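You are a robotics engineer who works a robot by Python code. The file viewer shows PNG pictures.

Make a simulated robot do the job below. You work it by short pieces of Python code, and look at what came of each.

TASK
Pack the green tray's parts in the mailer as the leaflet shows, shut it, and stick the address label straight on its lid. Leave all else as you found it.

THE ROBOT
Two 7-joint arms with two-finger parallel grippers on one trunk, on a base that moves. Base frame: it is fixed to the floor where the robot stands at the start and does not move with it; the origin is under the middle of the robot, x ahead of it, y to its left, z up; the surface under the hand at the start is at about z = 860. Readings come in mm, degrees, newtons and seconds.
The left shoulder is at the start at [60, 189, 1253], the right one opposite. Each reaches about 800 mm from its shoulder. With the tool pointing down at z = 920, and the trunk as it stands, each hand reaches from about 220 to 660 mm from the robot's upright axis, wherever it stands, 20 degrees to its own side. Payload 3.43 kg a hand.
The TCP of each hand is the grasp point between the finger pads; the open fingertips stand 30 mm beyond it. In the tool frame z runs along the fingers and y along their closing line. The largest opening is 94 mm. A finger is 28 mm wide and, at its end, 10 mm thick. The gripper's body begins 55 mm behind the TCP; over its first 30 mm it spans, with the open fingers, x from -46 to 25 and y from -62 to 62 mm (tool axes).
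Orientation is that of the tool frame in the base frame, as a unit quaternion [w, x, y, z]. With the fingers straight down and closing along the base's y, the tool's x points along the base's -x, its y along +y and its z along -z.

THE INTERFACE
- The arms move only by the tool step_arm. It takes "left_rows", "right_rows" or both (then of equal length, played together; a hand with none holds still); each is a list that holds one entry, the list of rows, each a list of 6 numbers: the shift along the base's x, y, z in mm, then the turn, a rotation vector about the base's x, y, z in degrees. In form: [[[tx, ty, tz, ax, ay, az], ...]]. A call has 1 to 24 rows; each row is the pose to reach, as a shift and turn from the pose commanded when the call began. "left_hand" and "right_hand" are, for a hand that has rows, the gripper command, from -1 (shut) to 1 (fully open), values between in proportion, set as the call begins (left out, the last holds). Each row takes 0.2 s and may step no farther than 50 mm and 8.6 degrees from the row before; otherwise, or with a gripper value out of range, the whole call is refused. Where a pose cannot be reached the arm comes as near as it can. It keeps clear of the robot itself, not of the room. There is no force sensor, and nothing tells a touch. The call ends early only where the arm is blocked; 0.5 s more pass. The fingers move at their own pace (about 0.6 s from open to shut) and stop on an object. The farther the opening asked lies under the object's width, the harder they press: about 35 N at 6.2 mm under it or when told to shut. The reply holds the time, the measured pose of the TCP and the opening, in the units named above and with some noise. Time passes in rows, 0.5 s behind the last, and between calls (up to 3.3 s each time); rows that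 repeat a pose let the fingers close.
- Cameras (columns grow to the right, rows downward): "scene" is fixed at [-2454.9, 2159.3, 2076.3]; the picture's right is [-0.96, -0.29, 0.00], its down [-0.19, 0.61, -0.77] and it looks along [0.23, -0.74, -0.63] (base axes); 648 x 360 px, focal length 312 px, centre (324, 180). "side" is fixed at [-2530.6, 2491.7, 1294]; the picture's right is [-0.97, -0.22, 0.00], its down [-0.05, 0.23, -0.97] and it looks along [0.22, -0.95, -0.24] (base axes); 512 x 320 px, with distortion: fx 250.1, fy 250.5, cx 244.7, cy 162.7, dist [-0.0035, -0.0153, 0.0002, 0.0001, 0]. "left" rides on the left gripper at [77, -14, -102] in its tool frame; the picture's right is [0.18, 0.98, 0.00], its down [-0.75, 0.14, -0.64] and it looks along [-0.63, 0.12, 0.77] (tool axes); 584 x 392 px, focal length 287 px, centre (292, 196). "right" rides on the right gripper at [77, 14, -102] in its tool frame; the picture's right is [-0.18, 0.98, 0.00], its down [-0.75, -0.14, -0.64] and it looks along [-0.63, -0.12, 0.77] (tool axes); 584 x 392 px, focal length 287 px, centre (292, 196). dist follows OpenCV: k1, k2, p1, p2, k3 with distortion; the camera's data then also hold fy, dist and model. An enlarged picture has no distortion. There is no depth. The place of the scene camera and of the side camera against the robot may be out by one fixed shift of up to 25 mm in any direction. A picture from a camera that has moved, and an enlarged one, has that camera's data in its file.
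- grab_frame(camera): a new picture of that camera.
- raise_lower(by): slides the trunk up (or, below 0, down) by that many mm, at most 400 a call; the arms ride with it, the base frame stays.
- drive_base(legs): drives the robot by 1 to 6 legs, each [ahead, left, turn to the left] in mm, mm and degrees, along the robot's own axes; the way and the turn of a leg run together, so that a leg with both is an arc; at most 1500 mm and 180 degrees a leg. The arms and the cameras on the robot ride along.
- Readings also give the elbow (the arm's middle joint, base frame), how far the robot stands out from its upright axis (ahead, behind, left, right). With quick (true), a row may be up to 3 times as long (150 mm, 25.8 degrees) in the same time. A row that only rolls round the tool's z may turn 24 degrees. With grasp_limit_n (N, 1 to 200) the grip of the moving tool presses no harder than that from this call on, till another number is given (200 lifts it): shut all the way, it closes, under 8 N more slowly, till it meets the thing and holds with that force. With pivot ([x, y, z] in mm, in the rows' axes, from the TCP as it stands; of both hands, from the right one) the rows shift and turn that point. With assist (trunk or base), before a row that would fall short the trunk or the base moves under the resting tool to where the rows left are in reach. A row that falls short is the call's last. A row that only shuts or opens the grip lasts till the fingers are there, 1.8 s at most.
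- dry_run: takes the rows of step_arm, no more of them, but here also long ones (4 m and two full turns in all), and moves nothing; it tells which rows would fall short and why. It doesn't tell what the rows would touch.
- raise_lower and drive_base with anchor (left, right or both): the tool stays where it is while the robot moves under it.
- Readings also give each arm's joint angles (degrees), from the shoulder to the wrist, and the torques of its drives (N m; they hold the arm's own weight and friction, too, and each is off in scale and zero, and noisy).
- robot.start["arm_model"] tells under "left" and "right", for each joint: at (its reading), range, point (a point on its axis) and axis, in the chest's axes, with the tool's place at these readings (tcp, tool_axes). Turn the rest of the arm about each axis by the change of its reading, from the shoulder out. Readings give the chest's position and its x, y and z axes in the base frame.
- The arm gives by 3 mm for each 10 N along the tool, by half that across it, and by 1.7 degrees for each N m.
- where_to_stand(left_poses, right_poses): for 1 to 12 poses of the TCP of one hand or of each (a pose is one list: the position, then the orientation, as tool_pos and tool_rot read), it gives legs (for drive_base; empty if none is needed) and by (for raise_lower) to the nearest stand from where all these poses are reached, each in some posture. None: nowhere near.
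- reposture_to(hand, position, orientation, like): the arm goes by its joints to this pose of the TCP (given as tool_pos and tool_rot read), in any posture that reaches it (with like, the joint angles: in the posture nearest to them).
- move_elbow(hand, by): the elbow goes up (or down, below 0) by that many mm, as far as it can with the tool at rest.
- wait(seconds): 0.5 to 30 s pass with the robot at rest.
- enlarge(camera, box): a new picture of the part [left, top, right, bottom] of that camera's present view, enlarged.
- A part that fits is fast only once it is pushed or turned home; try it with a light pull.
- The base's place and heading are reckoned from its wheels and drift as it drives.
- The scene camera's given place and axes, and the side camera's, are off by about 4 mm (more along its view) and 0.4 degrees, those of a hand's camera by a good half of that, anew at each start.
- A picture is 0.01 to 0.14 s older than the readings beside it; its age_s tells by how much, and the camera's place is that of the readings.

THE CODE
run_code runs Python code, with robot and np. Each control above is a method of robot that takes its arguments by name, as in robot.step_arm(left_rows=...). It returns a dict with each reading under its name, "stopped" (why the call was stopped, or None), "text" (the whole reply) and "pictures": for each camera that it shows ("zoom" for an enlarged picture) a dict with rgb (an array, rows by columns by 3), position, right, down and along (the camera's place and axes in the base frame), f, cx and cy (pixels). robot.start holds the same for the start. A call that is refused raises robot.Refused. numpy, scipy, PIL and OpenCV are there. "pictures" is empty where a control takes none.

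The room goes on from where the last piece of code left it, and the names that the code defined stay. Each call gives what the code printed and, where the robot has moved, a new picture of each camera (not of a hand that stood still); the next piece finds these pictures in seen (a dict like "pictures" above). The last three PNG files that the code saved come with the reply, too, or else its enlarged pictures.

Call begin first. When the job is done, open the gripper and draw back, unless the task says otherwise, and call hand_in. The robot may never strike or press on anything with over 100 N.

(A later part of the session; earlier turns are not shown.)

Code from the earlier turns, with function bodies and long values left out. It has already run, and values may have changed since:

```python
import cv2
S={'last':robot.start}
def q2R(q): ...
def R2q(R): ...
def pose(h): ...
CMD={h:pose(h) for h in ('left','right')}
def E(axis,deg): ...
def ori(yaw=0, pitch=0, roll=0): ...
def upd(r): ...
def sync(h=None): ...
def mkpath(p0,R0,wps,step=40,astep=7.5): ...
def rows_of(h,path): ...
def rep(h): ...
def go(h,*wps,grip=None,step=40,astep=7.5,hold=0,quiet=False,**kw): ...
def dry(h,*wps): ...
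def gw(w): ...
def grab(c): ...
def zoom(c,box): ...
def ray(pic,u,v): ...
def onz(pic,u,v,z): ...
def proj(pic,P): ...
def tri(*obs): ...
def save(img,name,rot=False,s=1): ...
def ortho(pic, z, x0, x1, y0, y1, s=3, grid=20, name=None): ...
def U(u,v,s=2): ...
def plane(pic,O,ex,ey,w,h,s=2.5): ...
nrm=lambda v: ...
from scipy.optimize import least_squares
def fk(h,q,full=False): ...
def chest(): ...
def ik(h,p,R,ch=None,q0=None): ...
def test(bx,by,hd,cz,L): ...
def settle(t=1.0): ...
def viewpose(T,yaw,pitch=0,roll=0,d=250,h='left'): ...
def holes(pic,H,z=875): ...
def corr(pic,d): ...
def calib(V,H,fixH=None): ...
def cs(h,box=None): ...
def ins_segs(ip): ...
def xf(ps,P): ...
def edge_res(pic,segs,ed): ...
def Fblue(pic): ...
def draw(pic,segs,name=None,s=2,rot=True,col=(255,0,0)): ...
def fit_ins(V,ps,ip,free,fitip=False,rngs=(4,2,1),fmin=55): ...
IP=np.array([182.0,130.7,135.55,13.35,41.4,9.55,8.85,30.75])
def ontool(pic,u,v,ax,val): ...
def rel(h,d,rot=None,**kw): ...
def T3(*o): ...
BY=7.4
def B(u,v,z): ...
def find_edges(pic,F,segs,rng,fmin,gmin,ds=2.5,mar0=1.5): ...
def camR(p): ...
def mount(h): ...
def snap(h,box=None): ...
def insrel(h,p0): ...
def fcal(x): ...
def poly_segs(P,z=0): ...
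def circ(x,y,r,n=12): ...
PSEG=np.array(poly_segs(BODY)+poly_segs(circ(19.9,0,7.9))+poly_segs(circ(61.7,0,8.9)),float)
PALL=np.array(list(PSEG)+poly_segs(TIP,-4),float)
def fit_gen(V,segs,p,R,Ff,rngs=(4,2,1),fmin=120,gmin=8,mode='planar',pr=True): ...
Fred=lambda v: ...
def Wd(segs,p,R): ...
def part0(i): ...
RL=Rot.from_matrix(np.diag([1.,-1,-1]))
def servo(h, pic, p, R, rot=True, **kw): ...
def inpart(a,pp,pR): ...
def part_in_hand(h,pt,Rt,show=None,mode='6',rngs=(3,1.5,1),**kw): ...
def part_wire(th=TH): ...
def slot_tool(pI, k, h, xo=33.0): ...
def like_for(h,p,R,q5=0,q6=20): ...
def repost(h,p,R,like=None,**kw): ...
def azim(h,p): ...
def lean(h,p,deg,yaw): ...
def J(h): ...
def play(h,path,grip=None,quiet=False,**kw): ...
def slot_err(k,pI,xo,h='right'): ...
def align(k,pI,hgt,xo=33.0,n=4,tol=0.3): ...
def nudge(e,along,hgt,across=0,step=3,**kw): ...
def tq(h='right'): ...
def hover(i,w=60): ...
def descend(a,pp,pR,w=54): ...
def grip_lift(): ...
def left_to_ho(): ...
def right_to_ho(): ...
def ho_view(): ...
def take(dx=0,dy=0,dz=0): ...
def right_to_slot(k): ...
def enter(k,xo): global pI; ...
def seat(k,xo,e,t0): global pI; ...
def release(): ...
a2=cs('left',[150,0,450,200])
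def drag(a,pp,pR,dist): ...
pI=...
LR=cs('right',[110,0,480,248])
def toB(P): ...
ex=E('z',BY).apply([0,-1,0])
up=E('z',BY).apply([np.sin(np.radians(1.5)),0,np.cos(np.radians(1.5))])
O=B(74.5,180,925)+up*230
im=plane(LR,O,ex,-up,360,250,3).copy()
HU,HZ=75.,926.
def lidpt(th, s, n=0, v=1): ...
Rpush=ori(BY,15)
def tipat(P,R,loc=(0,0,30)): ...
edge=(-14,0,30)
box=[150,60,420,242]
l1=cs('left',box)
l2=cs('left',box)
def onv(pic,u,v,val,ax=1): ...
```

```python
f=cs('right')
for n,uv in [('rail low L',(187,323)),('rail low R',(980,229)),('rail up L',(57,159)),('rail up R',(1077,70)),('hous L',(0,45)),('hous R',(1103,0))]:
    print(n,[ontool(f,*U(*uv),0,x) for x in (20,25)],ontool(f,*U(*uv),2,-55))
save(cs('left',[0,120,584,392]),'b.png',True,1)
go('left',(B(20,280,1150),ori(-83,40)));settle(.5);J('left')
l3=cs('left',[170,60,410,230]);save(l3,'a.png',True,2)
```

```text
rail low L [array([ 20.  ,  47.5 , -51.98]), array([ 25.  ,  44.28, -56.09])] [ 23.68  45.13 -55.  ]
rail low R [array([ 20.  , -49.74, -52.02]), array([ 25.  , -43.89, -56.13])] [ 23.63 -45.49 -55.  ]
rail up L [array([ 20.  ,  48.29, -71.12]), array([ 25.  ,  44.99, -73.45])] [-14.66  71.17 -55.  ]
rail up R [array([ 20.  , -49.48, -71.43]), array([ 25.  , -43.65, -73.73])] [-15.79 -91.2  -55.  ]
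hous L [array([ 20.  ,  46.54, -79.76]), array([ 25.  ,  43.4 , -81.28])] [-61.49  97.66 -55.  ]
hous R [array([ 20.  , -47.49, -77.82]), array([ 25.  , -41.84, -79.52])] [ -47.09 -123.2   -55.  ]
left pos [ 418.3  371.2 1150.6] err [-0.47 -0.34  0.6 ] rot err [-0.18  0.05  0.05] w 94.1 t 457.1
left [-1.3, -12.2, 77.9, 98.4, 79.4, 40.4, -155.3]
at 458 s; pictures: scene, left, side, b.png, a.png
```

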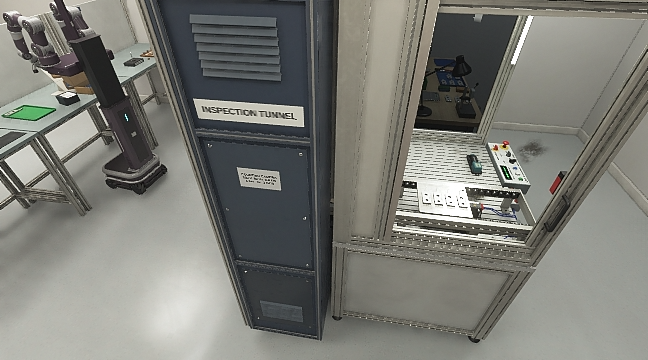

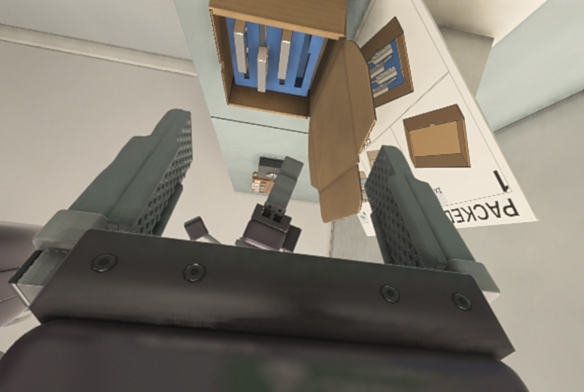

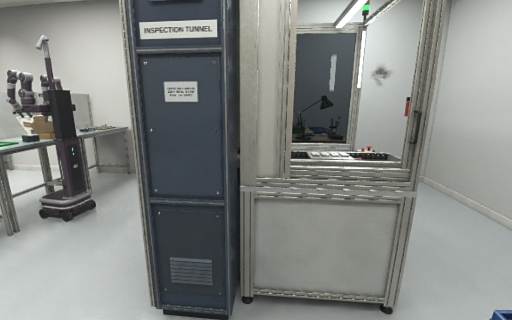

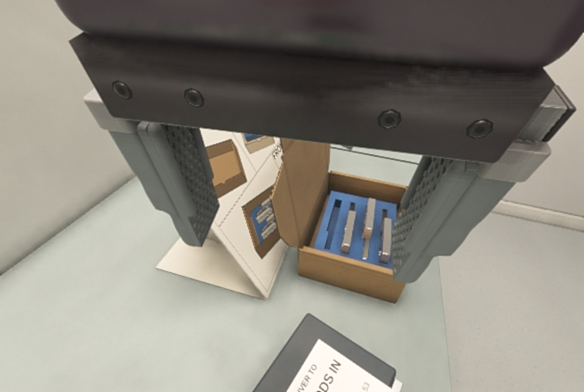

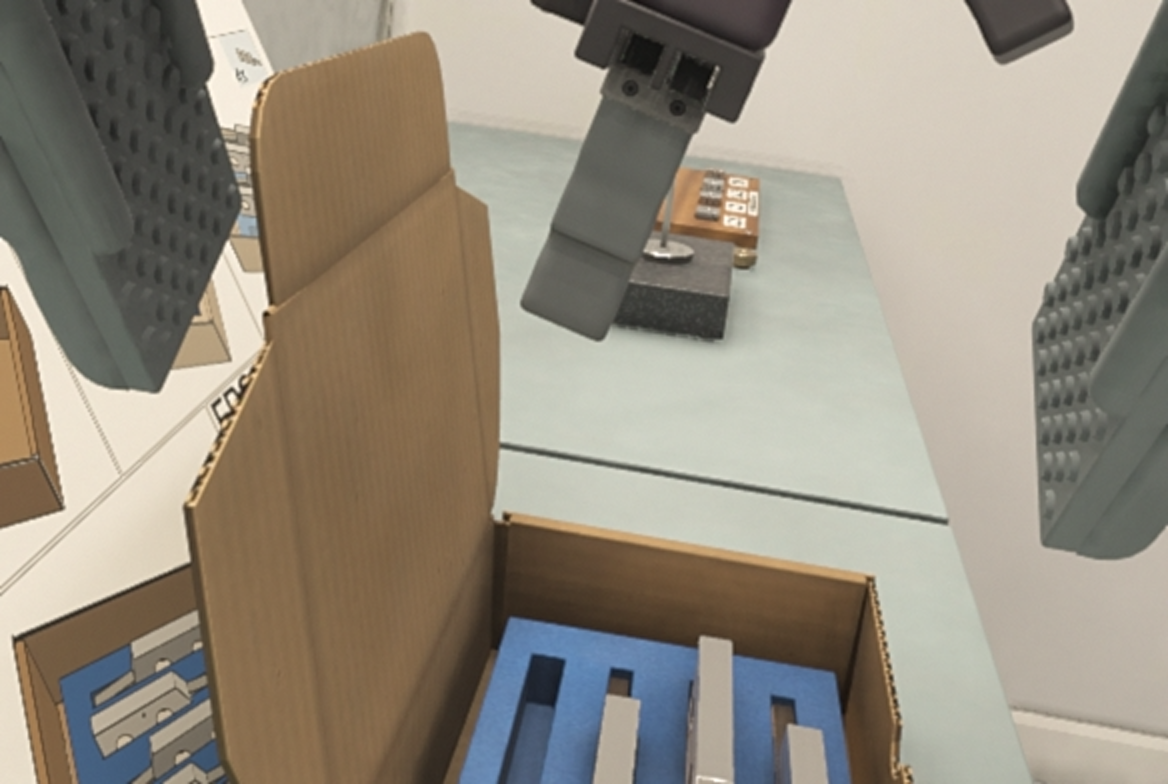

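```python
go('right',(B(-10,0,1090),ori(20,0)),(B(-30,30,1070),ori(-30,0)),quiet=True);J('right')
go('left',(B(40,300,1150),ori(-75,10)),([520,560,1080],ori(-20,0)),([600,640,1000],ori(40,0)),quiet=True);J('left')
pp,pR=fit_gen([a2],PSEG,*part0(0),Fred,mode='planar',rngs=(6,4,2,1))
go('left',(pp+pR.apply([95,-6.6,80]),pR*RL),grip=gw(30));settle(1);J('left')
a=cs('left');pp,pR=fit_gen([a],PSEG,pp,pR,Fred,mode='4',rngs=(6,4,2,1));inpart(a,pp,pR)
servo('left',a,pp+pR.apply([111,-6.4,40]),pR*RL,step=15);settle(1)
a=cs('left');pp,pR=fit_gen([a],PSEG,pp,pR,Fred,mode='4');inpart(a,pp,pR)
draw(a,Wd(PALL,pp,pR),'a.png');
```

```text
right [3.0, 17.9, 52.6, 112.1, -0.7, -2.7, 27.9]
left [16.9, 75.2, -4.8, 87.2, 0.2, 22.4, 22.7]
fit [661.36 723.1  876.6 ] [-85.14   0.     0.  ] [152] 0.11
left pos [663.  627.8 956.2] err [ 0.17 -0.08 -0.4 ] rot err [-0.1   0.4   0.17] w 30.6 t 467.5
left [13.5, 92.0, -8.9, 60.7, -0.1, 36.3, 81.3]
fit [661.25 722.49 875.83] [-85.11   0.     0.  ] [127] 0.09
tool in part [95.05 -6.77 80.27] [-0.17  0.12 -0.03]
left pos [664.3 612.8 915.1] err [-0.25  0.78 -1.23] rot err [0.18 0.26 0.06] w 30.6 t 469.4
fit [661.79 722.48 875.45] [-85.14   0.     0.  ] [87] 0.08
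tool in part [109.83  -6.45  39.9 ] [-0.11  0.17  0.02]
at 470 s; pictures: scene, right, left, side, a.png
```

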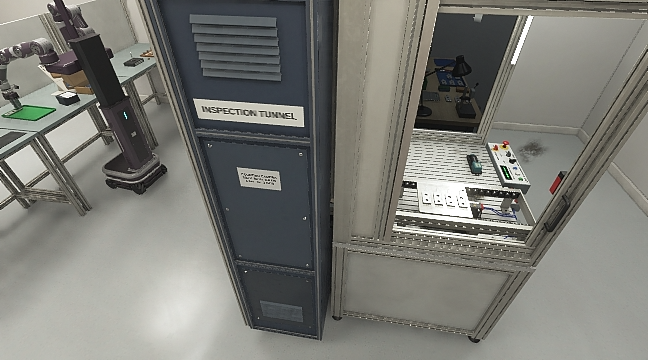

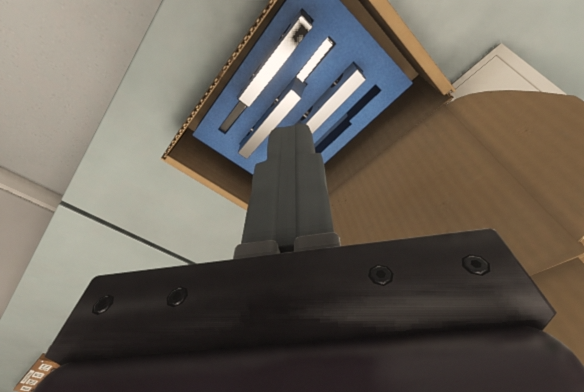

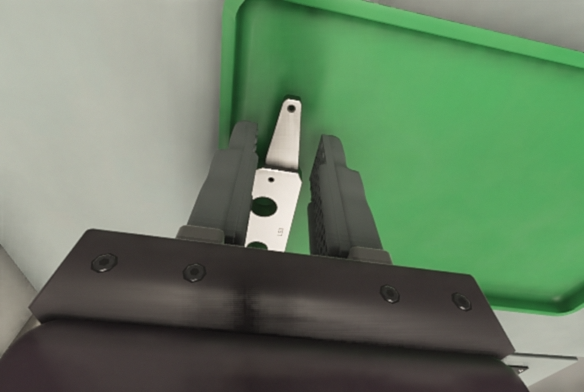

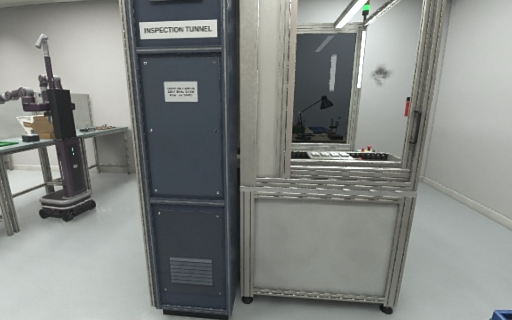

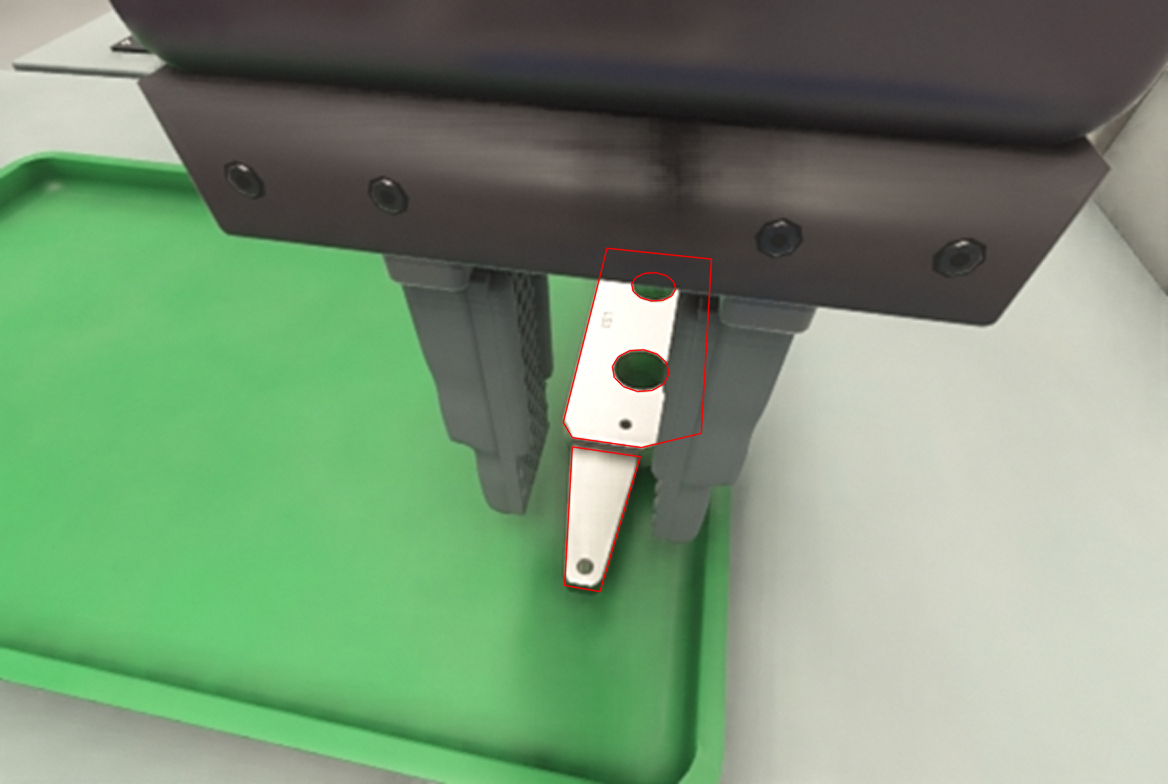

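```python
a,pp,pR=drag(a,pp,pR,40)
pp,pR=fit_gen([a],PSEG,pp,pR,Fred,mode='4',rngs=(6,4,2,1));inpart(a,pp,pR);draw(a,Wd(PALL,pp,pR),'a.png');
```

```text
left pos [664.3 611.1 896.8] err [-0.4   0.23 -0.23] rot err [0.19 0.1  0.06] w 18.7 t 474.5
left pos [625.8 608.  897.6] err [0.95 0.52 0.27] rot err [ 0.19  0.1  -0.11] w 18.7 t 476.8
left pos [628.  640.3 955.1] err [-0.63 -0.07 -0.35] rot err [-0.    0.   -0.08] w 64.5 t 480.0
fit [621.44 720.43 876.02] [-85.25   0.     0.  ] [172] 0.11
tool in part [79.36 -0.14 78.5 ] [-0.02  0.08  0.2 ]
at 481 s; pictures: scene, left, side, a.png
```

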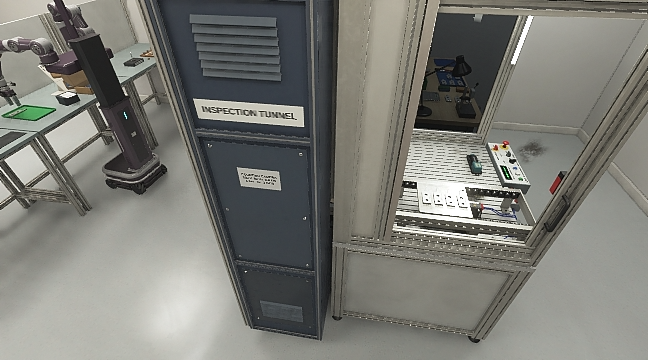

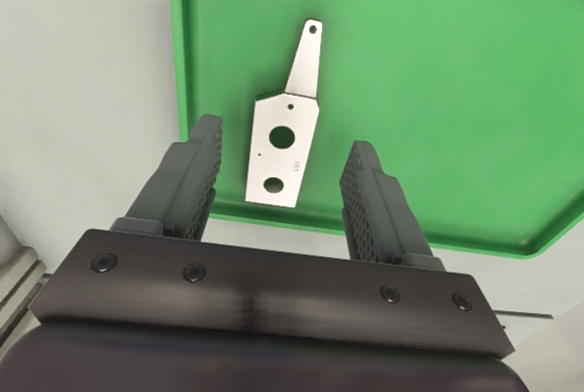

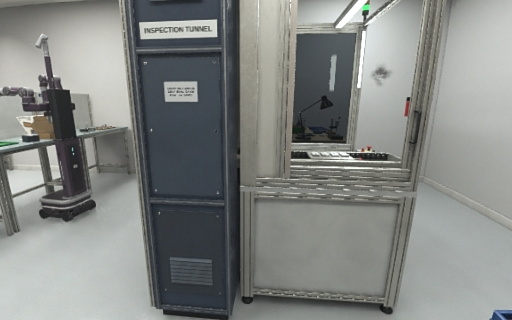

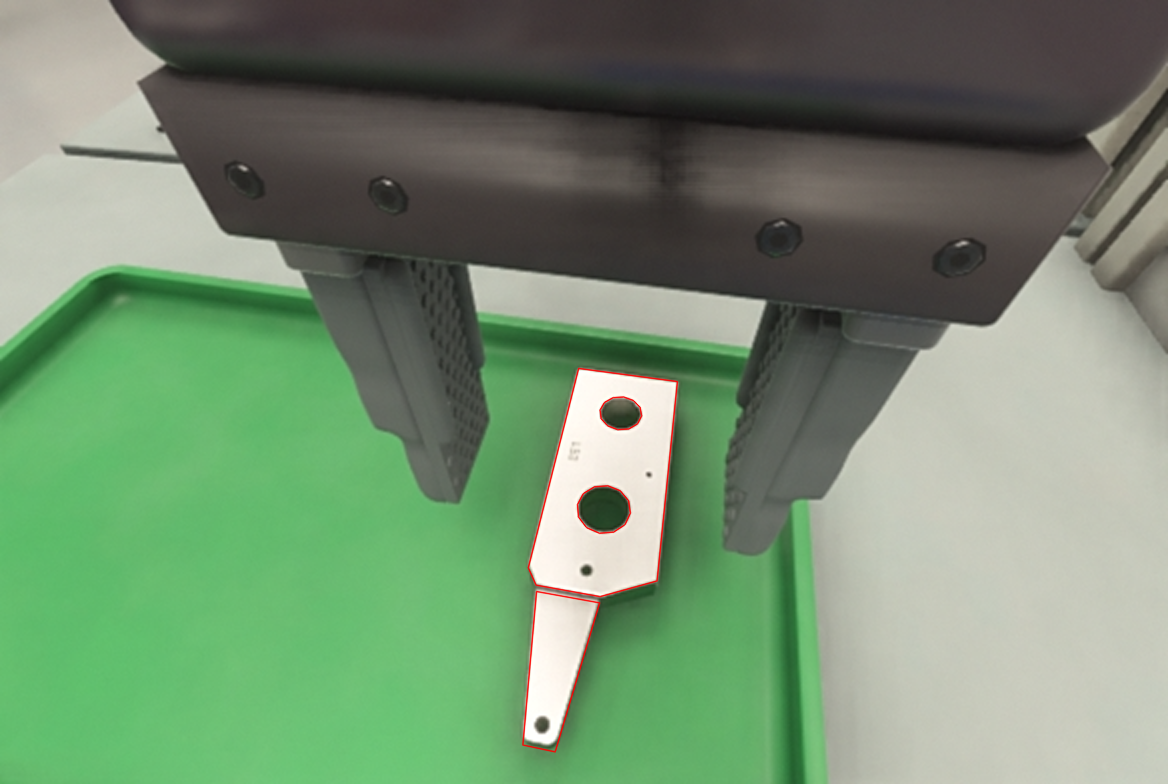

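```python
a,pp,pR=descend(a,pp,pR)
pt,Rt=grip_lift()
assert 40<S['last']['left_gripper_width']<43
left_to_ho();right_to_ho();b=ho_view()
```

```text
fit [622.24 720.1  876.22] [-85.24   0.     0.  ] [172] 0.08
tool in part [69.69 -0.17 39.01] [-0.02  0.09  0.19]
fit [622.07 720.27 875.76] [-85.18   0.     0.  ] [172] 0.08
tool in part [68.69 -0.28 20.78] [-0.08  0.08  0.21]
left pos [628.  652.7 895.6] err [-0.02  1.29 -0.85] rot err [-0.01  0.1   0.28] w 41.1 t 486.2
left pos [628.6 650.8 916.5] err [ 0.58 -0.61  0.05] rot err [-0.09  0.18  0.28] w 41.1 t 487.6
fit [622.6  719.06 895.83] [-85.37  -0.01  -0.29] [171] 0.12
  part in tool [-68.93  -0.36  21.13] [0.   0.   0.24] w 41.1
left pos [ 442.2  515.  1014.5] err [1.2  0.58 0.08] rot err [-0.03 -0.    0.  ] w 41.1 t 497.1
left [29.0, 74.6, 4.2, 109.5, -111.2, -41.5, 79.1]
right pos [ 478.8  460.8 1034.4] err [ 0.8   1.32 -0.74] rot err [-0.08  0.09 -0.21] w 30.3 t 504.4
right [-30.8, 55.2, 37.0, 80.3, -65.8, -41.5, 99.8]
right in part [33.19 51.71 -1.32] 41.1
at 505 s; pictures: scene, right, left, side, a.png, b.png
```

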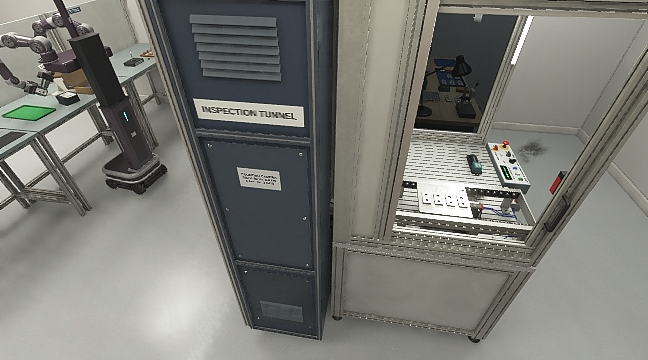

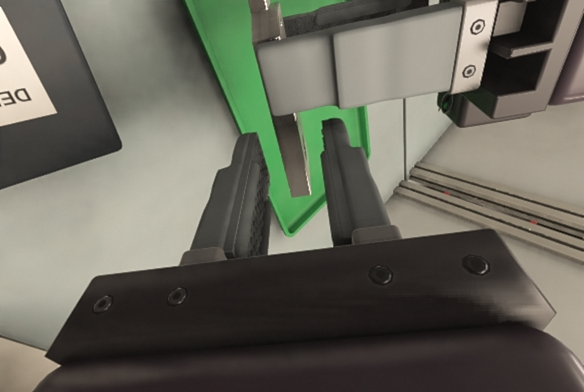

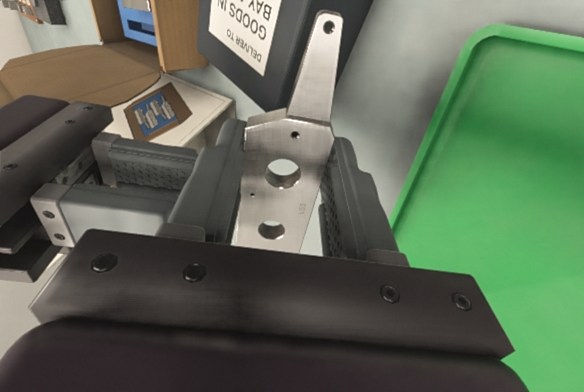

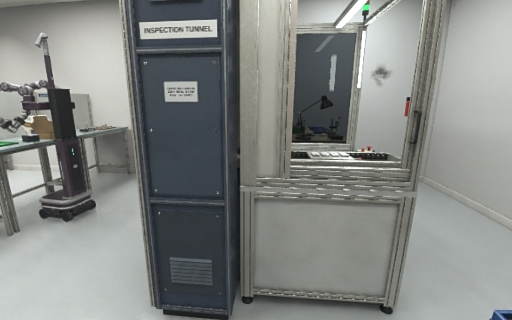

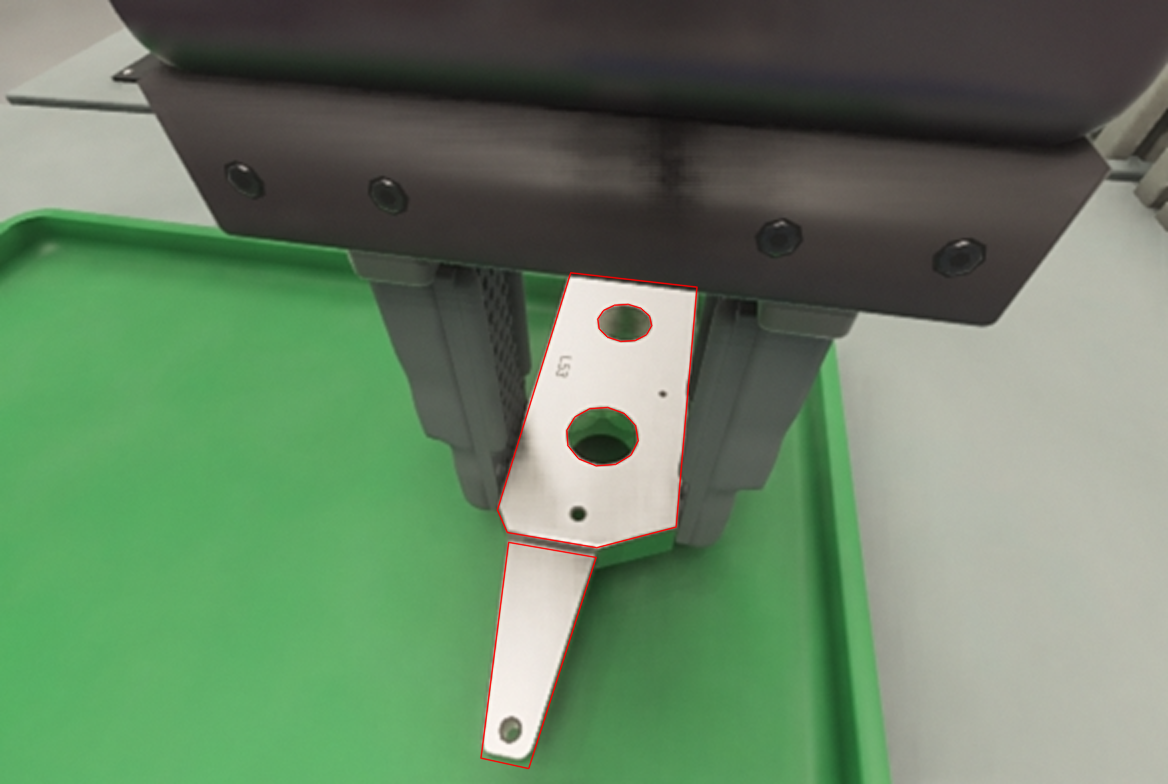

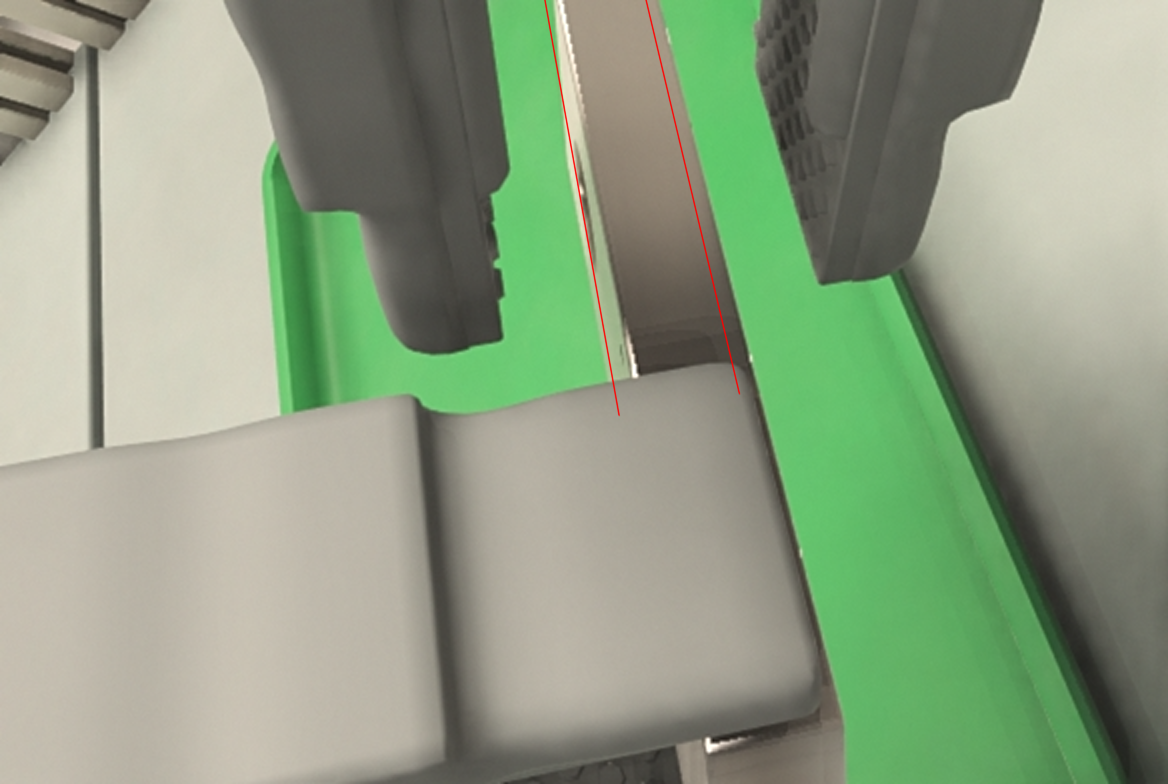

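```python
take(dx=-1.0,dy=1.0,dz=-1.6)
b=right_to_slot(0)
bb=cs('right');pI,_=fit_ins([bb],pI,IP,[0,1,2,3],fmin=35,rngs=(7,5,3,2,1));print(toB(pI[:3]));draw(bb,xf(pI,ins_segs(IP)),'c.png');
```

```text
right pos [ 479.3  472.  1018.7] err [ 0.3   0.   -1.66] rot err [ 0.39  0.39 -0.34] w 11.6 t 508.5
left [23.7, 44.7, 25.6, 100.6, 0.7, 9.0, -24.7]
right [-43.7, 36.4, 37.9, 87.6, 0.3, 17.7, 33.5]
right pos [ 409.5   68.4 1008.4] err [ 1.26  0.4  -1.6 ] rot err [ 0.    0.   -0.21] w 11.5 t 528.0
right [14.7, 34.9, 56.1, 97.1, -0.3, -8.1, 66.9]
ins [435.52  92.54 893.28 -81.03   0.     0.  ] n [244] med 0.1 
[  0.68   1.16 893.28]
at 529 s; pictures: scene, right, left, side, a.png, b.png, c.png
```

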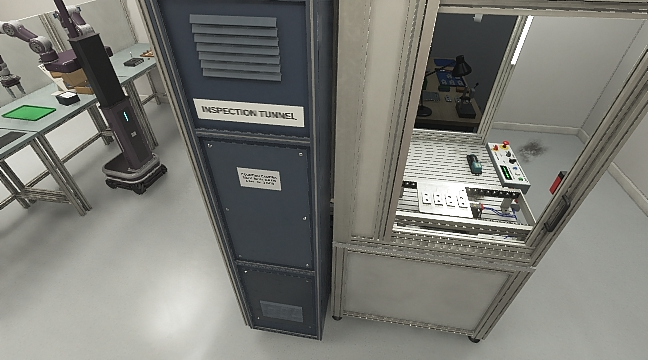

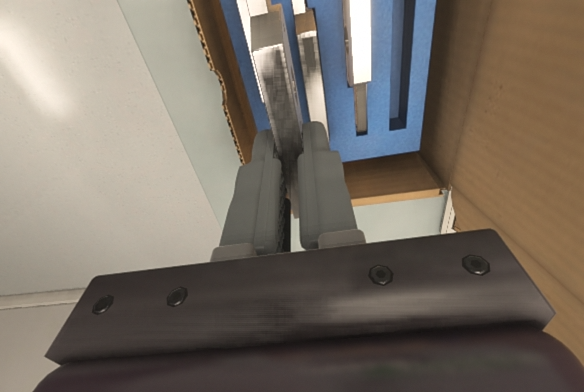

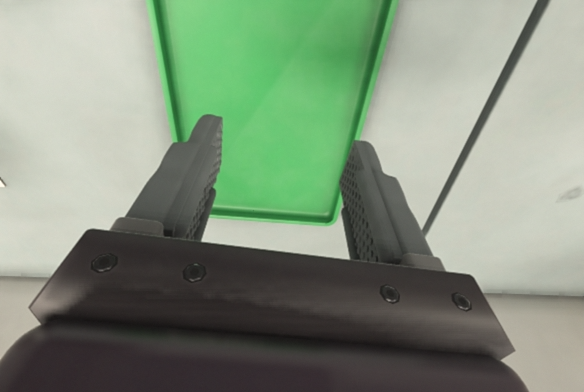

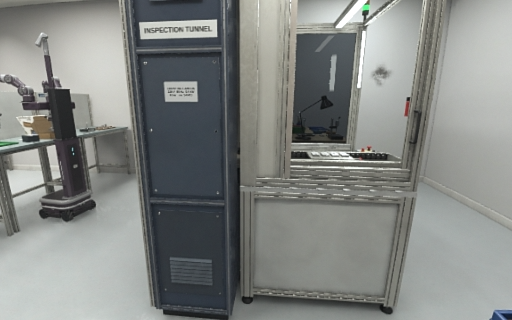

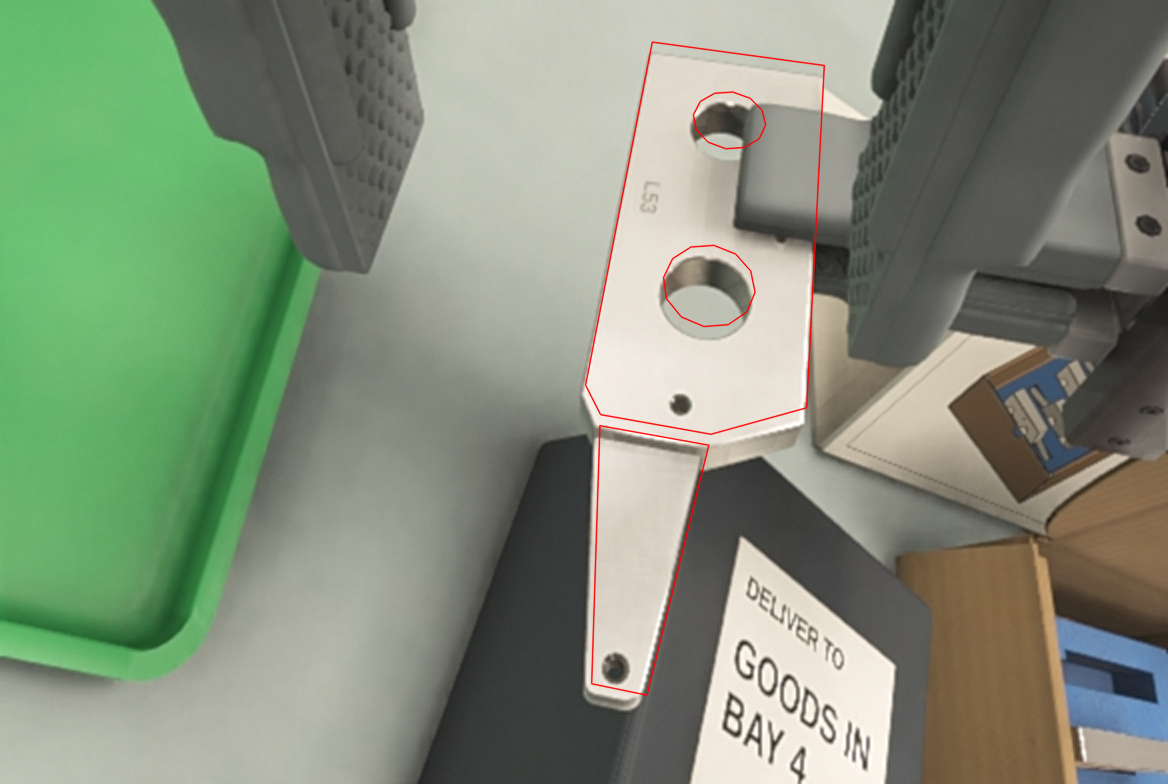

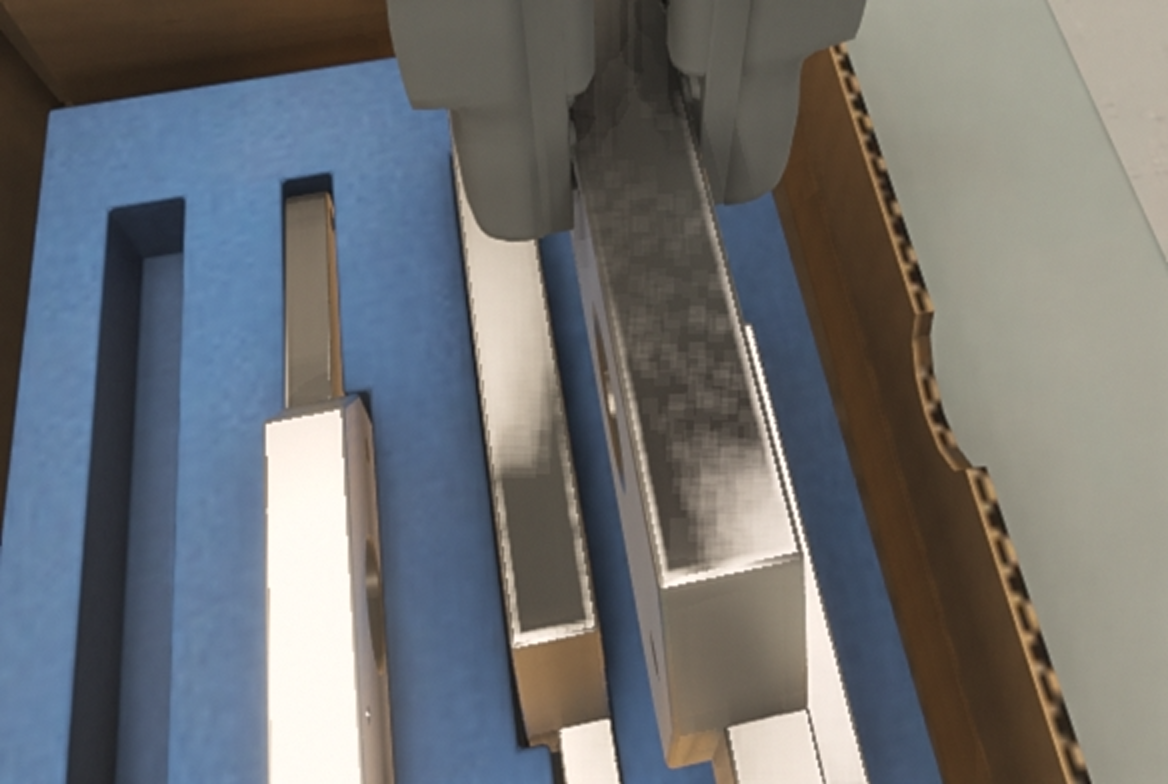

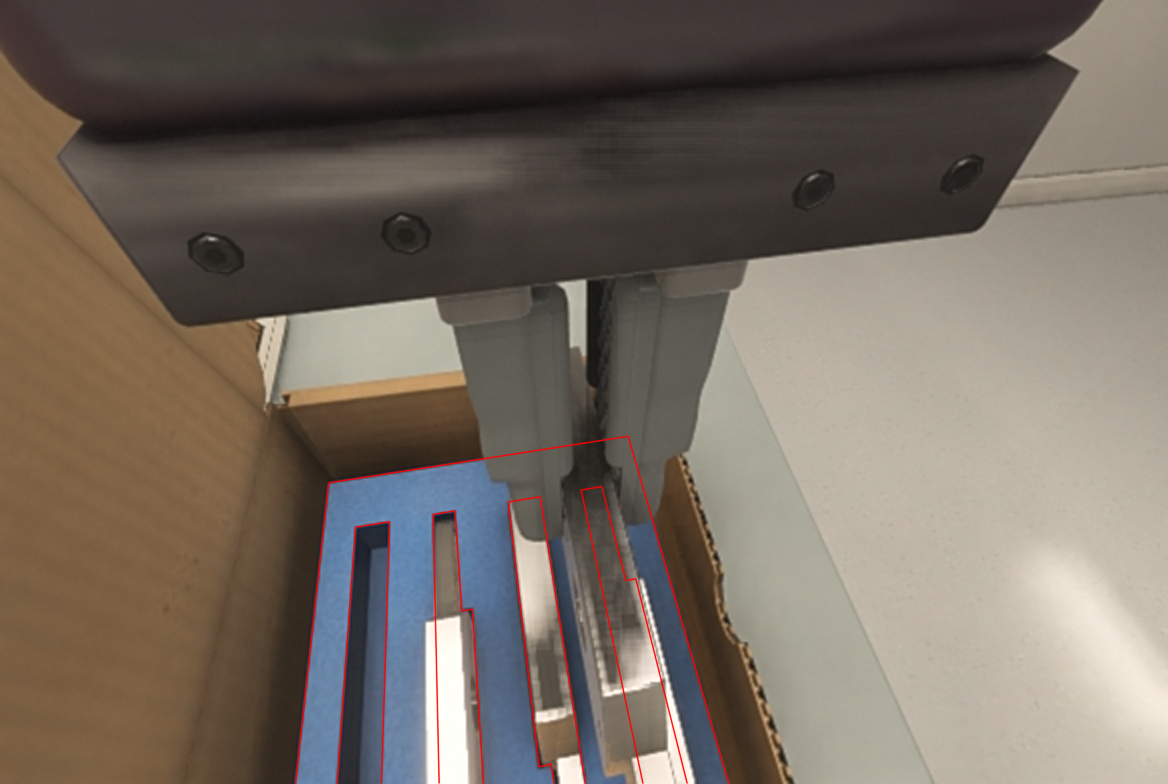

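```python
PLACED=[1,2,3]
def occ_mask(pic,ps):
    m=np.zeros(pic['rgb'].shape[:2],np.uint8)
    for k in PLACED:
        s=1 if k%2 else -1;Y=[1.5,.5,-.5,-1.5][k]*IP[7]
        pts=np.array([[s*x,Y+y,z] for x,z in[(-67,0),(-67,22),(18,22),(26.5,5),(26.5,0)] for y in(-6.6,6.6)],float)
        uv=proj(pic,xf(ps,pts));cv2.fillConvexPoly(m,cv2.convexHull(uv.astype(np.int32)),1)
    return m
_fe=find_edges
def fit_ins(V,ps,ip,free,fitip=False,rngs=(4,2,1),fmin=55):
    ps=np.array(ps,float)
    for rng in rngs:
        eds=[]
        for v in V:
            m=occ_mask(v,ps);sg=xf(ps,ins_segs(ip));ed=_fe(v,Fblue(v),sg,rng,fmin,5);keep=[]
            for k,uv,sc in ed:
                t=nrm(proj(v,sg[k,1])-proj(v,sg[k,0]));n=np.array([t[1],-t[0]]);q=uv+2.0*n
                if not m[int(np.clip(q[1],0,391)),int(np.clip(q[0],0,583))]: keep.append((k,uv,sc))
            eds.append(keep)
        def un(x):
            p=ps.copy();p[free]=x;return p
        f=lambda x:np.concatenate([edge_res(v,xf(un(x),ins_segs(ip)),e) for v,e in zip(V,eds) if e])
        s=least_squares(f,ps[free],loss='cauchy',f_scale=0.2*rng);ps=un(s.x)
    S['eds']=eds
    print('ins',ps[:4],'n',[len(e) for e in eds],'med',round(np.median(abs(s.fun)),2))
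    return ps,ip
b,pI,e=align(0,pI,32,33.7,n=1)
b,pI,e=align(0,pI,8,33.7,n=1)
im=draw(b,xf(pI,ins_segs(IP)),rot=False).copy()
for k_,uv,sc in S['eds'][0]: cv2.circle(im,tuple((uv*2).astype(int).tolist()),2,(0,255,0),-1)
save(im,'a.png',True)
go('left',([470,520,1120],ori(-30,0)),(B(50,290,1120),ori(-80,15)),grip=1);settle(.5)
save(cs('left',[150,60,420,242]),'b.png',True,2)
```

```text
ins [435.5   92.58 893.33 -81.03] n [232] med 0.1
   along 12.70 across -76.89 h 62.24  rot [-0.05 -0.07 -0.08]
ins [435.38  93.26 891.76 -81.06] n [180] med 0.19
   along 0.40 across -0.50 h 32.04  rot [-0.15 -0.17 -0.02]
ins [435.19  92.82 891.18 -81.03] n [183] med 0.19
   along 0.78 across -0.26 h 32.63  rot [-0.15 -0.17 -0.04]
ins [436.45  93.38 894.16 -81.13] n [146] med 0.1
   along -0.53 across -1.09 h 7.28  rot [-0.18 -0.13  0.04]
left pos [ 448.7  383.8 1119.4] err [ 1.47 -1.52 -0.6 ] rot err [-0.02  0.   -0.01] w 93.9 t 537.7
at 538 s; pictures: scene, right, left, side, a.png, b.png
```

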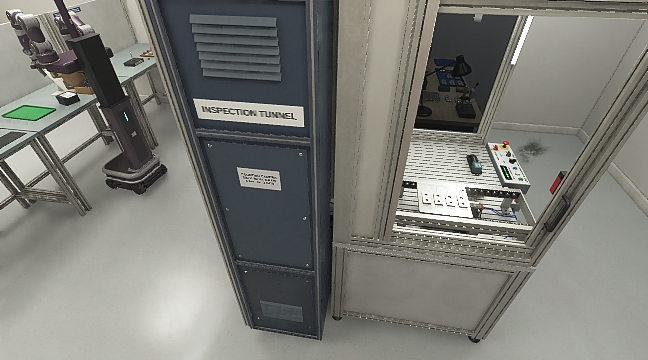

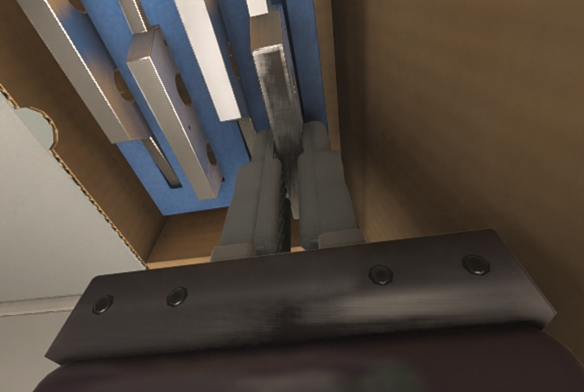

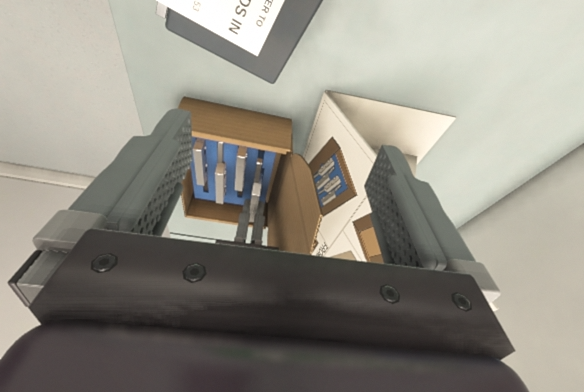

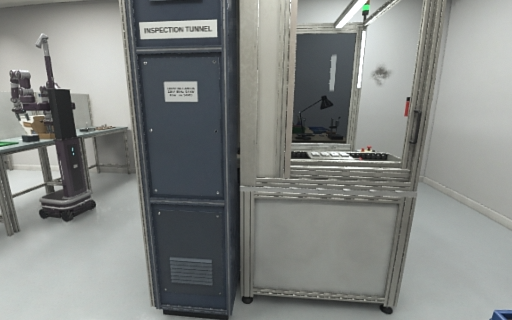

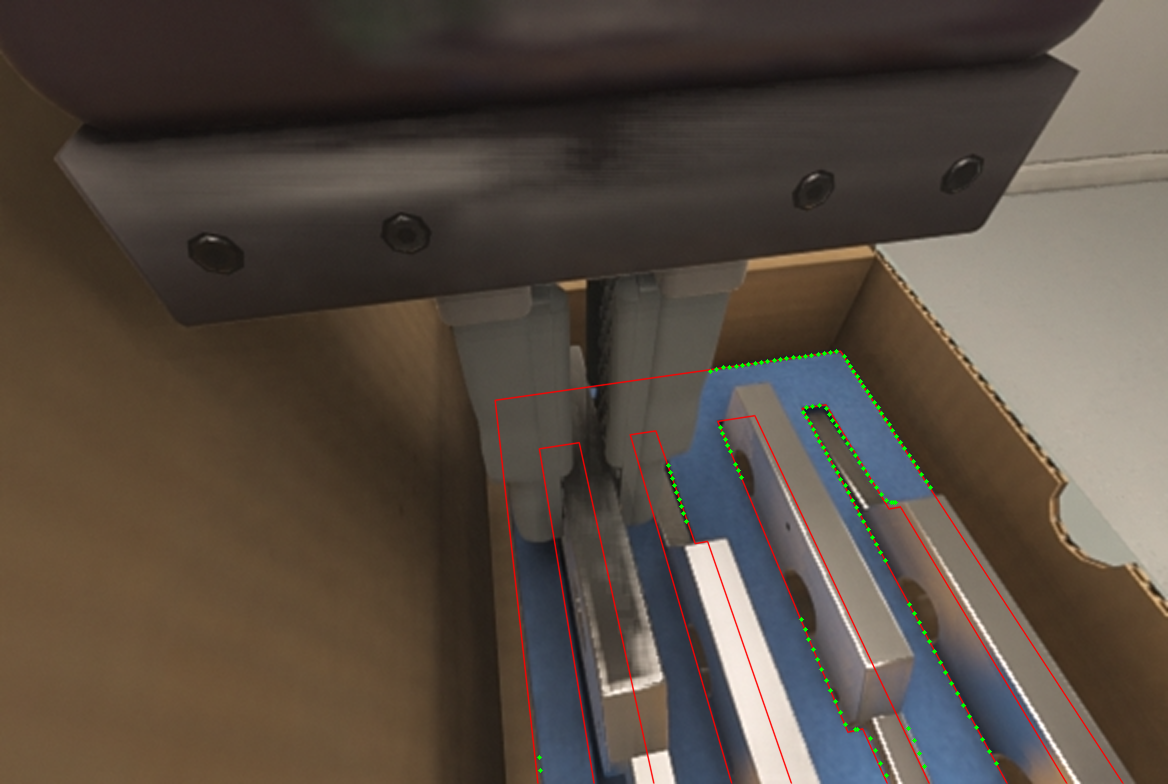

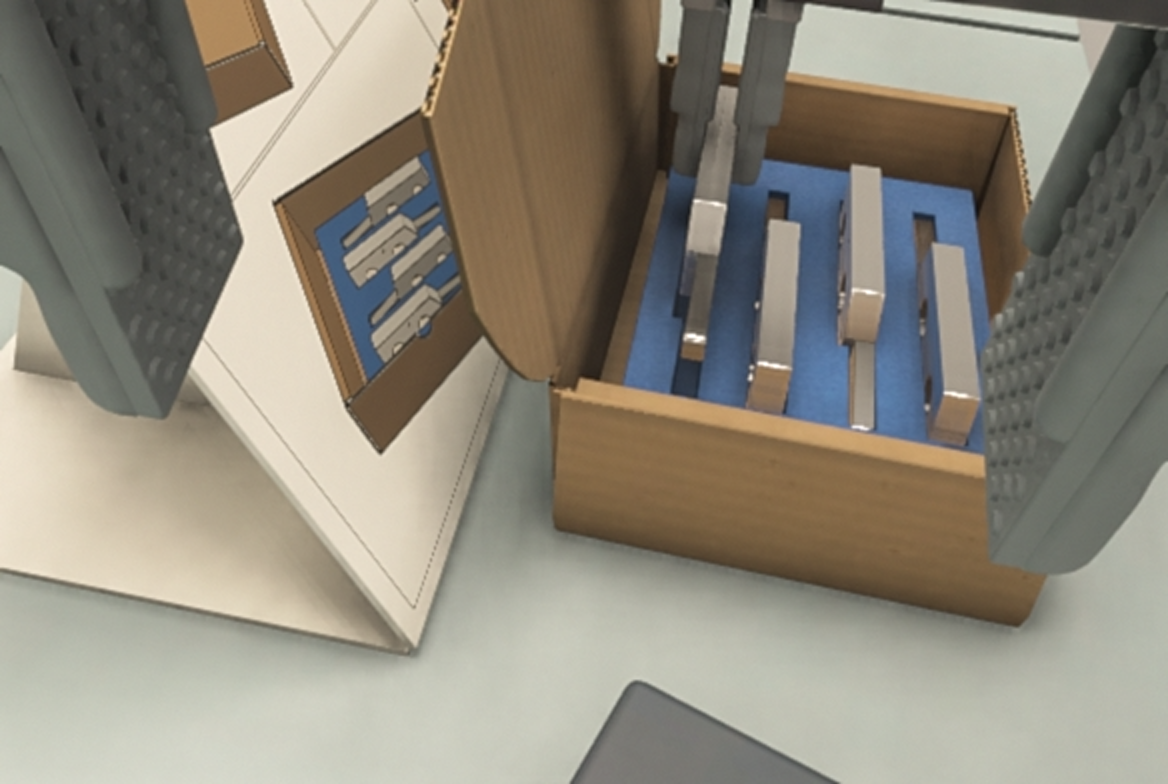

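```python
_fe=lambda v,F,sg,rng,fmin,g: find_edges(v,F,sg,rng,18,2.5)
def showfit(b):
    im=draw(b,xf(pI,ins_segs(IP)),rot=False).copy()
    for k_,uv,sc in S['eds'][0]: cv2.circle(im,tuple((uv*2).astype(int).tolist()),2,(0,255,0),-1)
    save(im,'b.png',True)
b,pI,e,er=slot_err(0,pI,33.7);showfit(b)
z=cs('right',[170,0,430,175]);draw(z,xf(pI,ins_segs(IP)),'a.png');
```

```text
ins [435.3   93.16 891.38 -81.13] n [227] med 0.16
   along -0.50 across -0.62 h 8.33  rot [-0.08 -0.13 -0.04]
at 538 s; pictures: b.png, a.png
```

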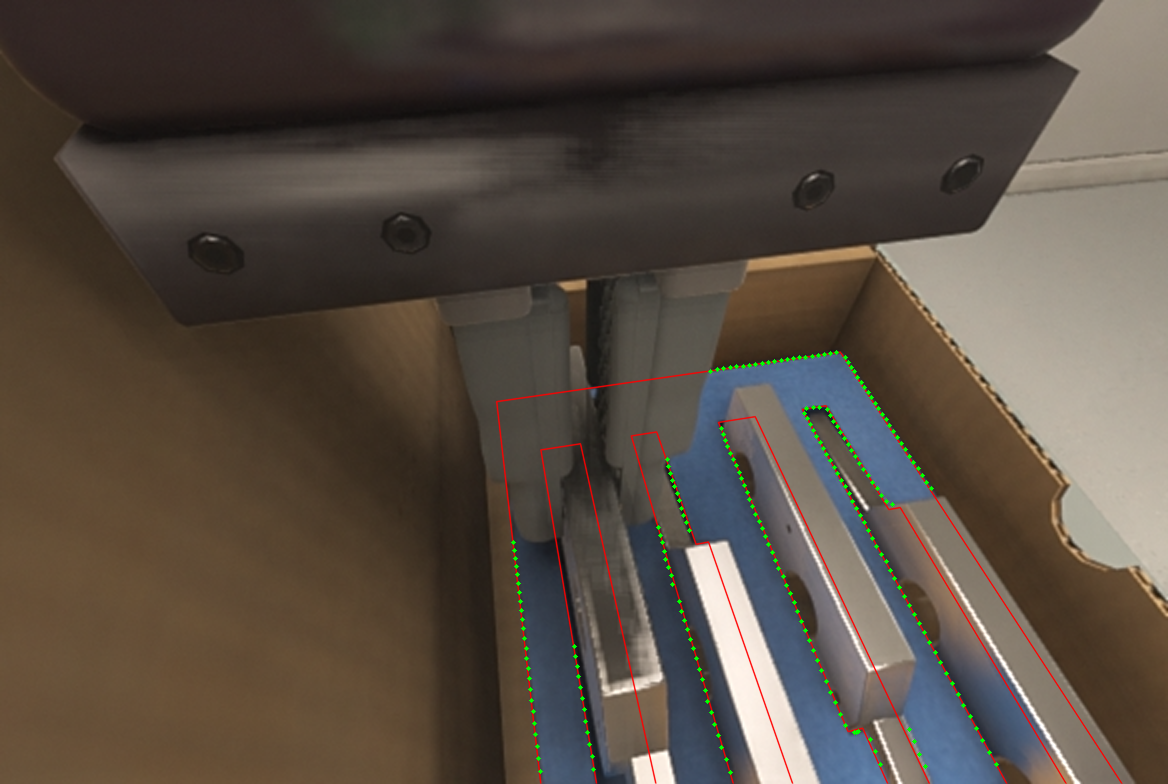

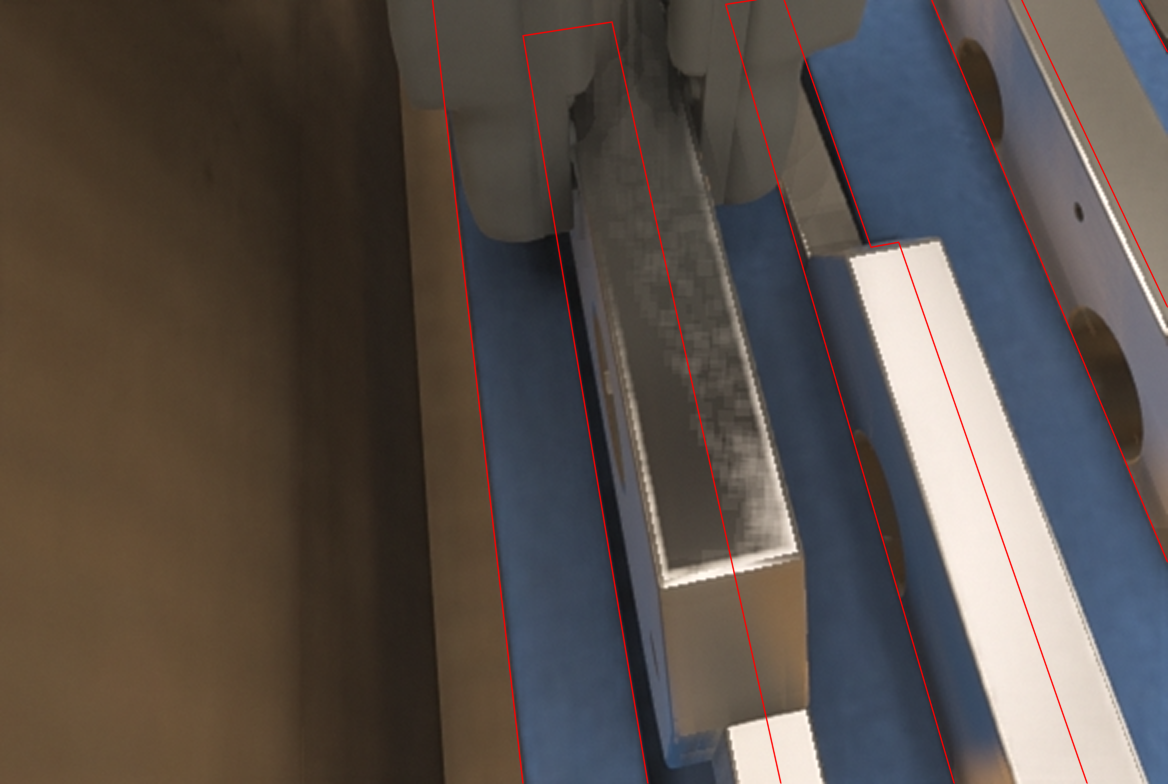

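```python
k,xo=0,33.7
for i in range(5):
    b,pI,e,er=slot_err(k,pI,xo)
    if 0.8<e[0]<2.6 and abs(e[1])<0.4 and 1.5<-e[2]<4 and abs(er[2])<0.3: break
    pc,Rc=CMD['right']
    go('right',(pc+Rc.apply([1.6-e[0],-e[1],-(2.7+e[2])]),E('z',-er[2] if abs(er[2])>0.2 else 0)*Rc),step=3,quiet=True);settle(.8)
t0=tq()
nudge(e,1.5,-2.3);b,pI,e,er=slot_err(k,pI,xo);print(tq()-t0)
save(cs('right',[170,0,430,175]),'a.png',True,2)
```

```text
ins [435.26  93.05 891.28 -81.14] n [223] med 0.13
   along -0.40 across -0.57 h 8.43  rot [-0.08 -0.13 -0.03]
ins [435.47  92.2  891.48 -81.01] n [219] med 0.14
   along 2.50 across -0.91 h 3.14  rot [-0.16 -0.25 -0.1 ]
ins [437.12  92.09 892.71 -80.96] n [225] med 0.16
   along 1.66 across 0.12 h 2.24  rot [-0.12 -0.3  -0.06]
ins [435.72  93.02 891.27 -81.01] n [221] med 0.12
   along 0.92 across -0.23 h -2.09  rot [-0.07 -0.29 -0.1 ]
[-0.19  0.07 -0.12 -0.03 -0.03  0.   -0.04]
at 543 s; pictures: scene, right, side, a.png
```

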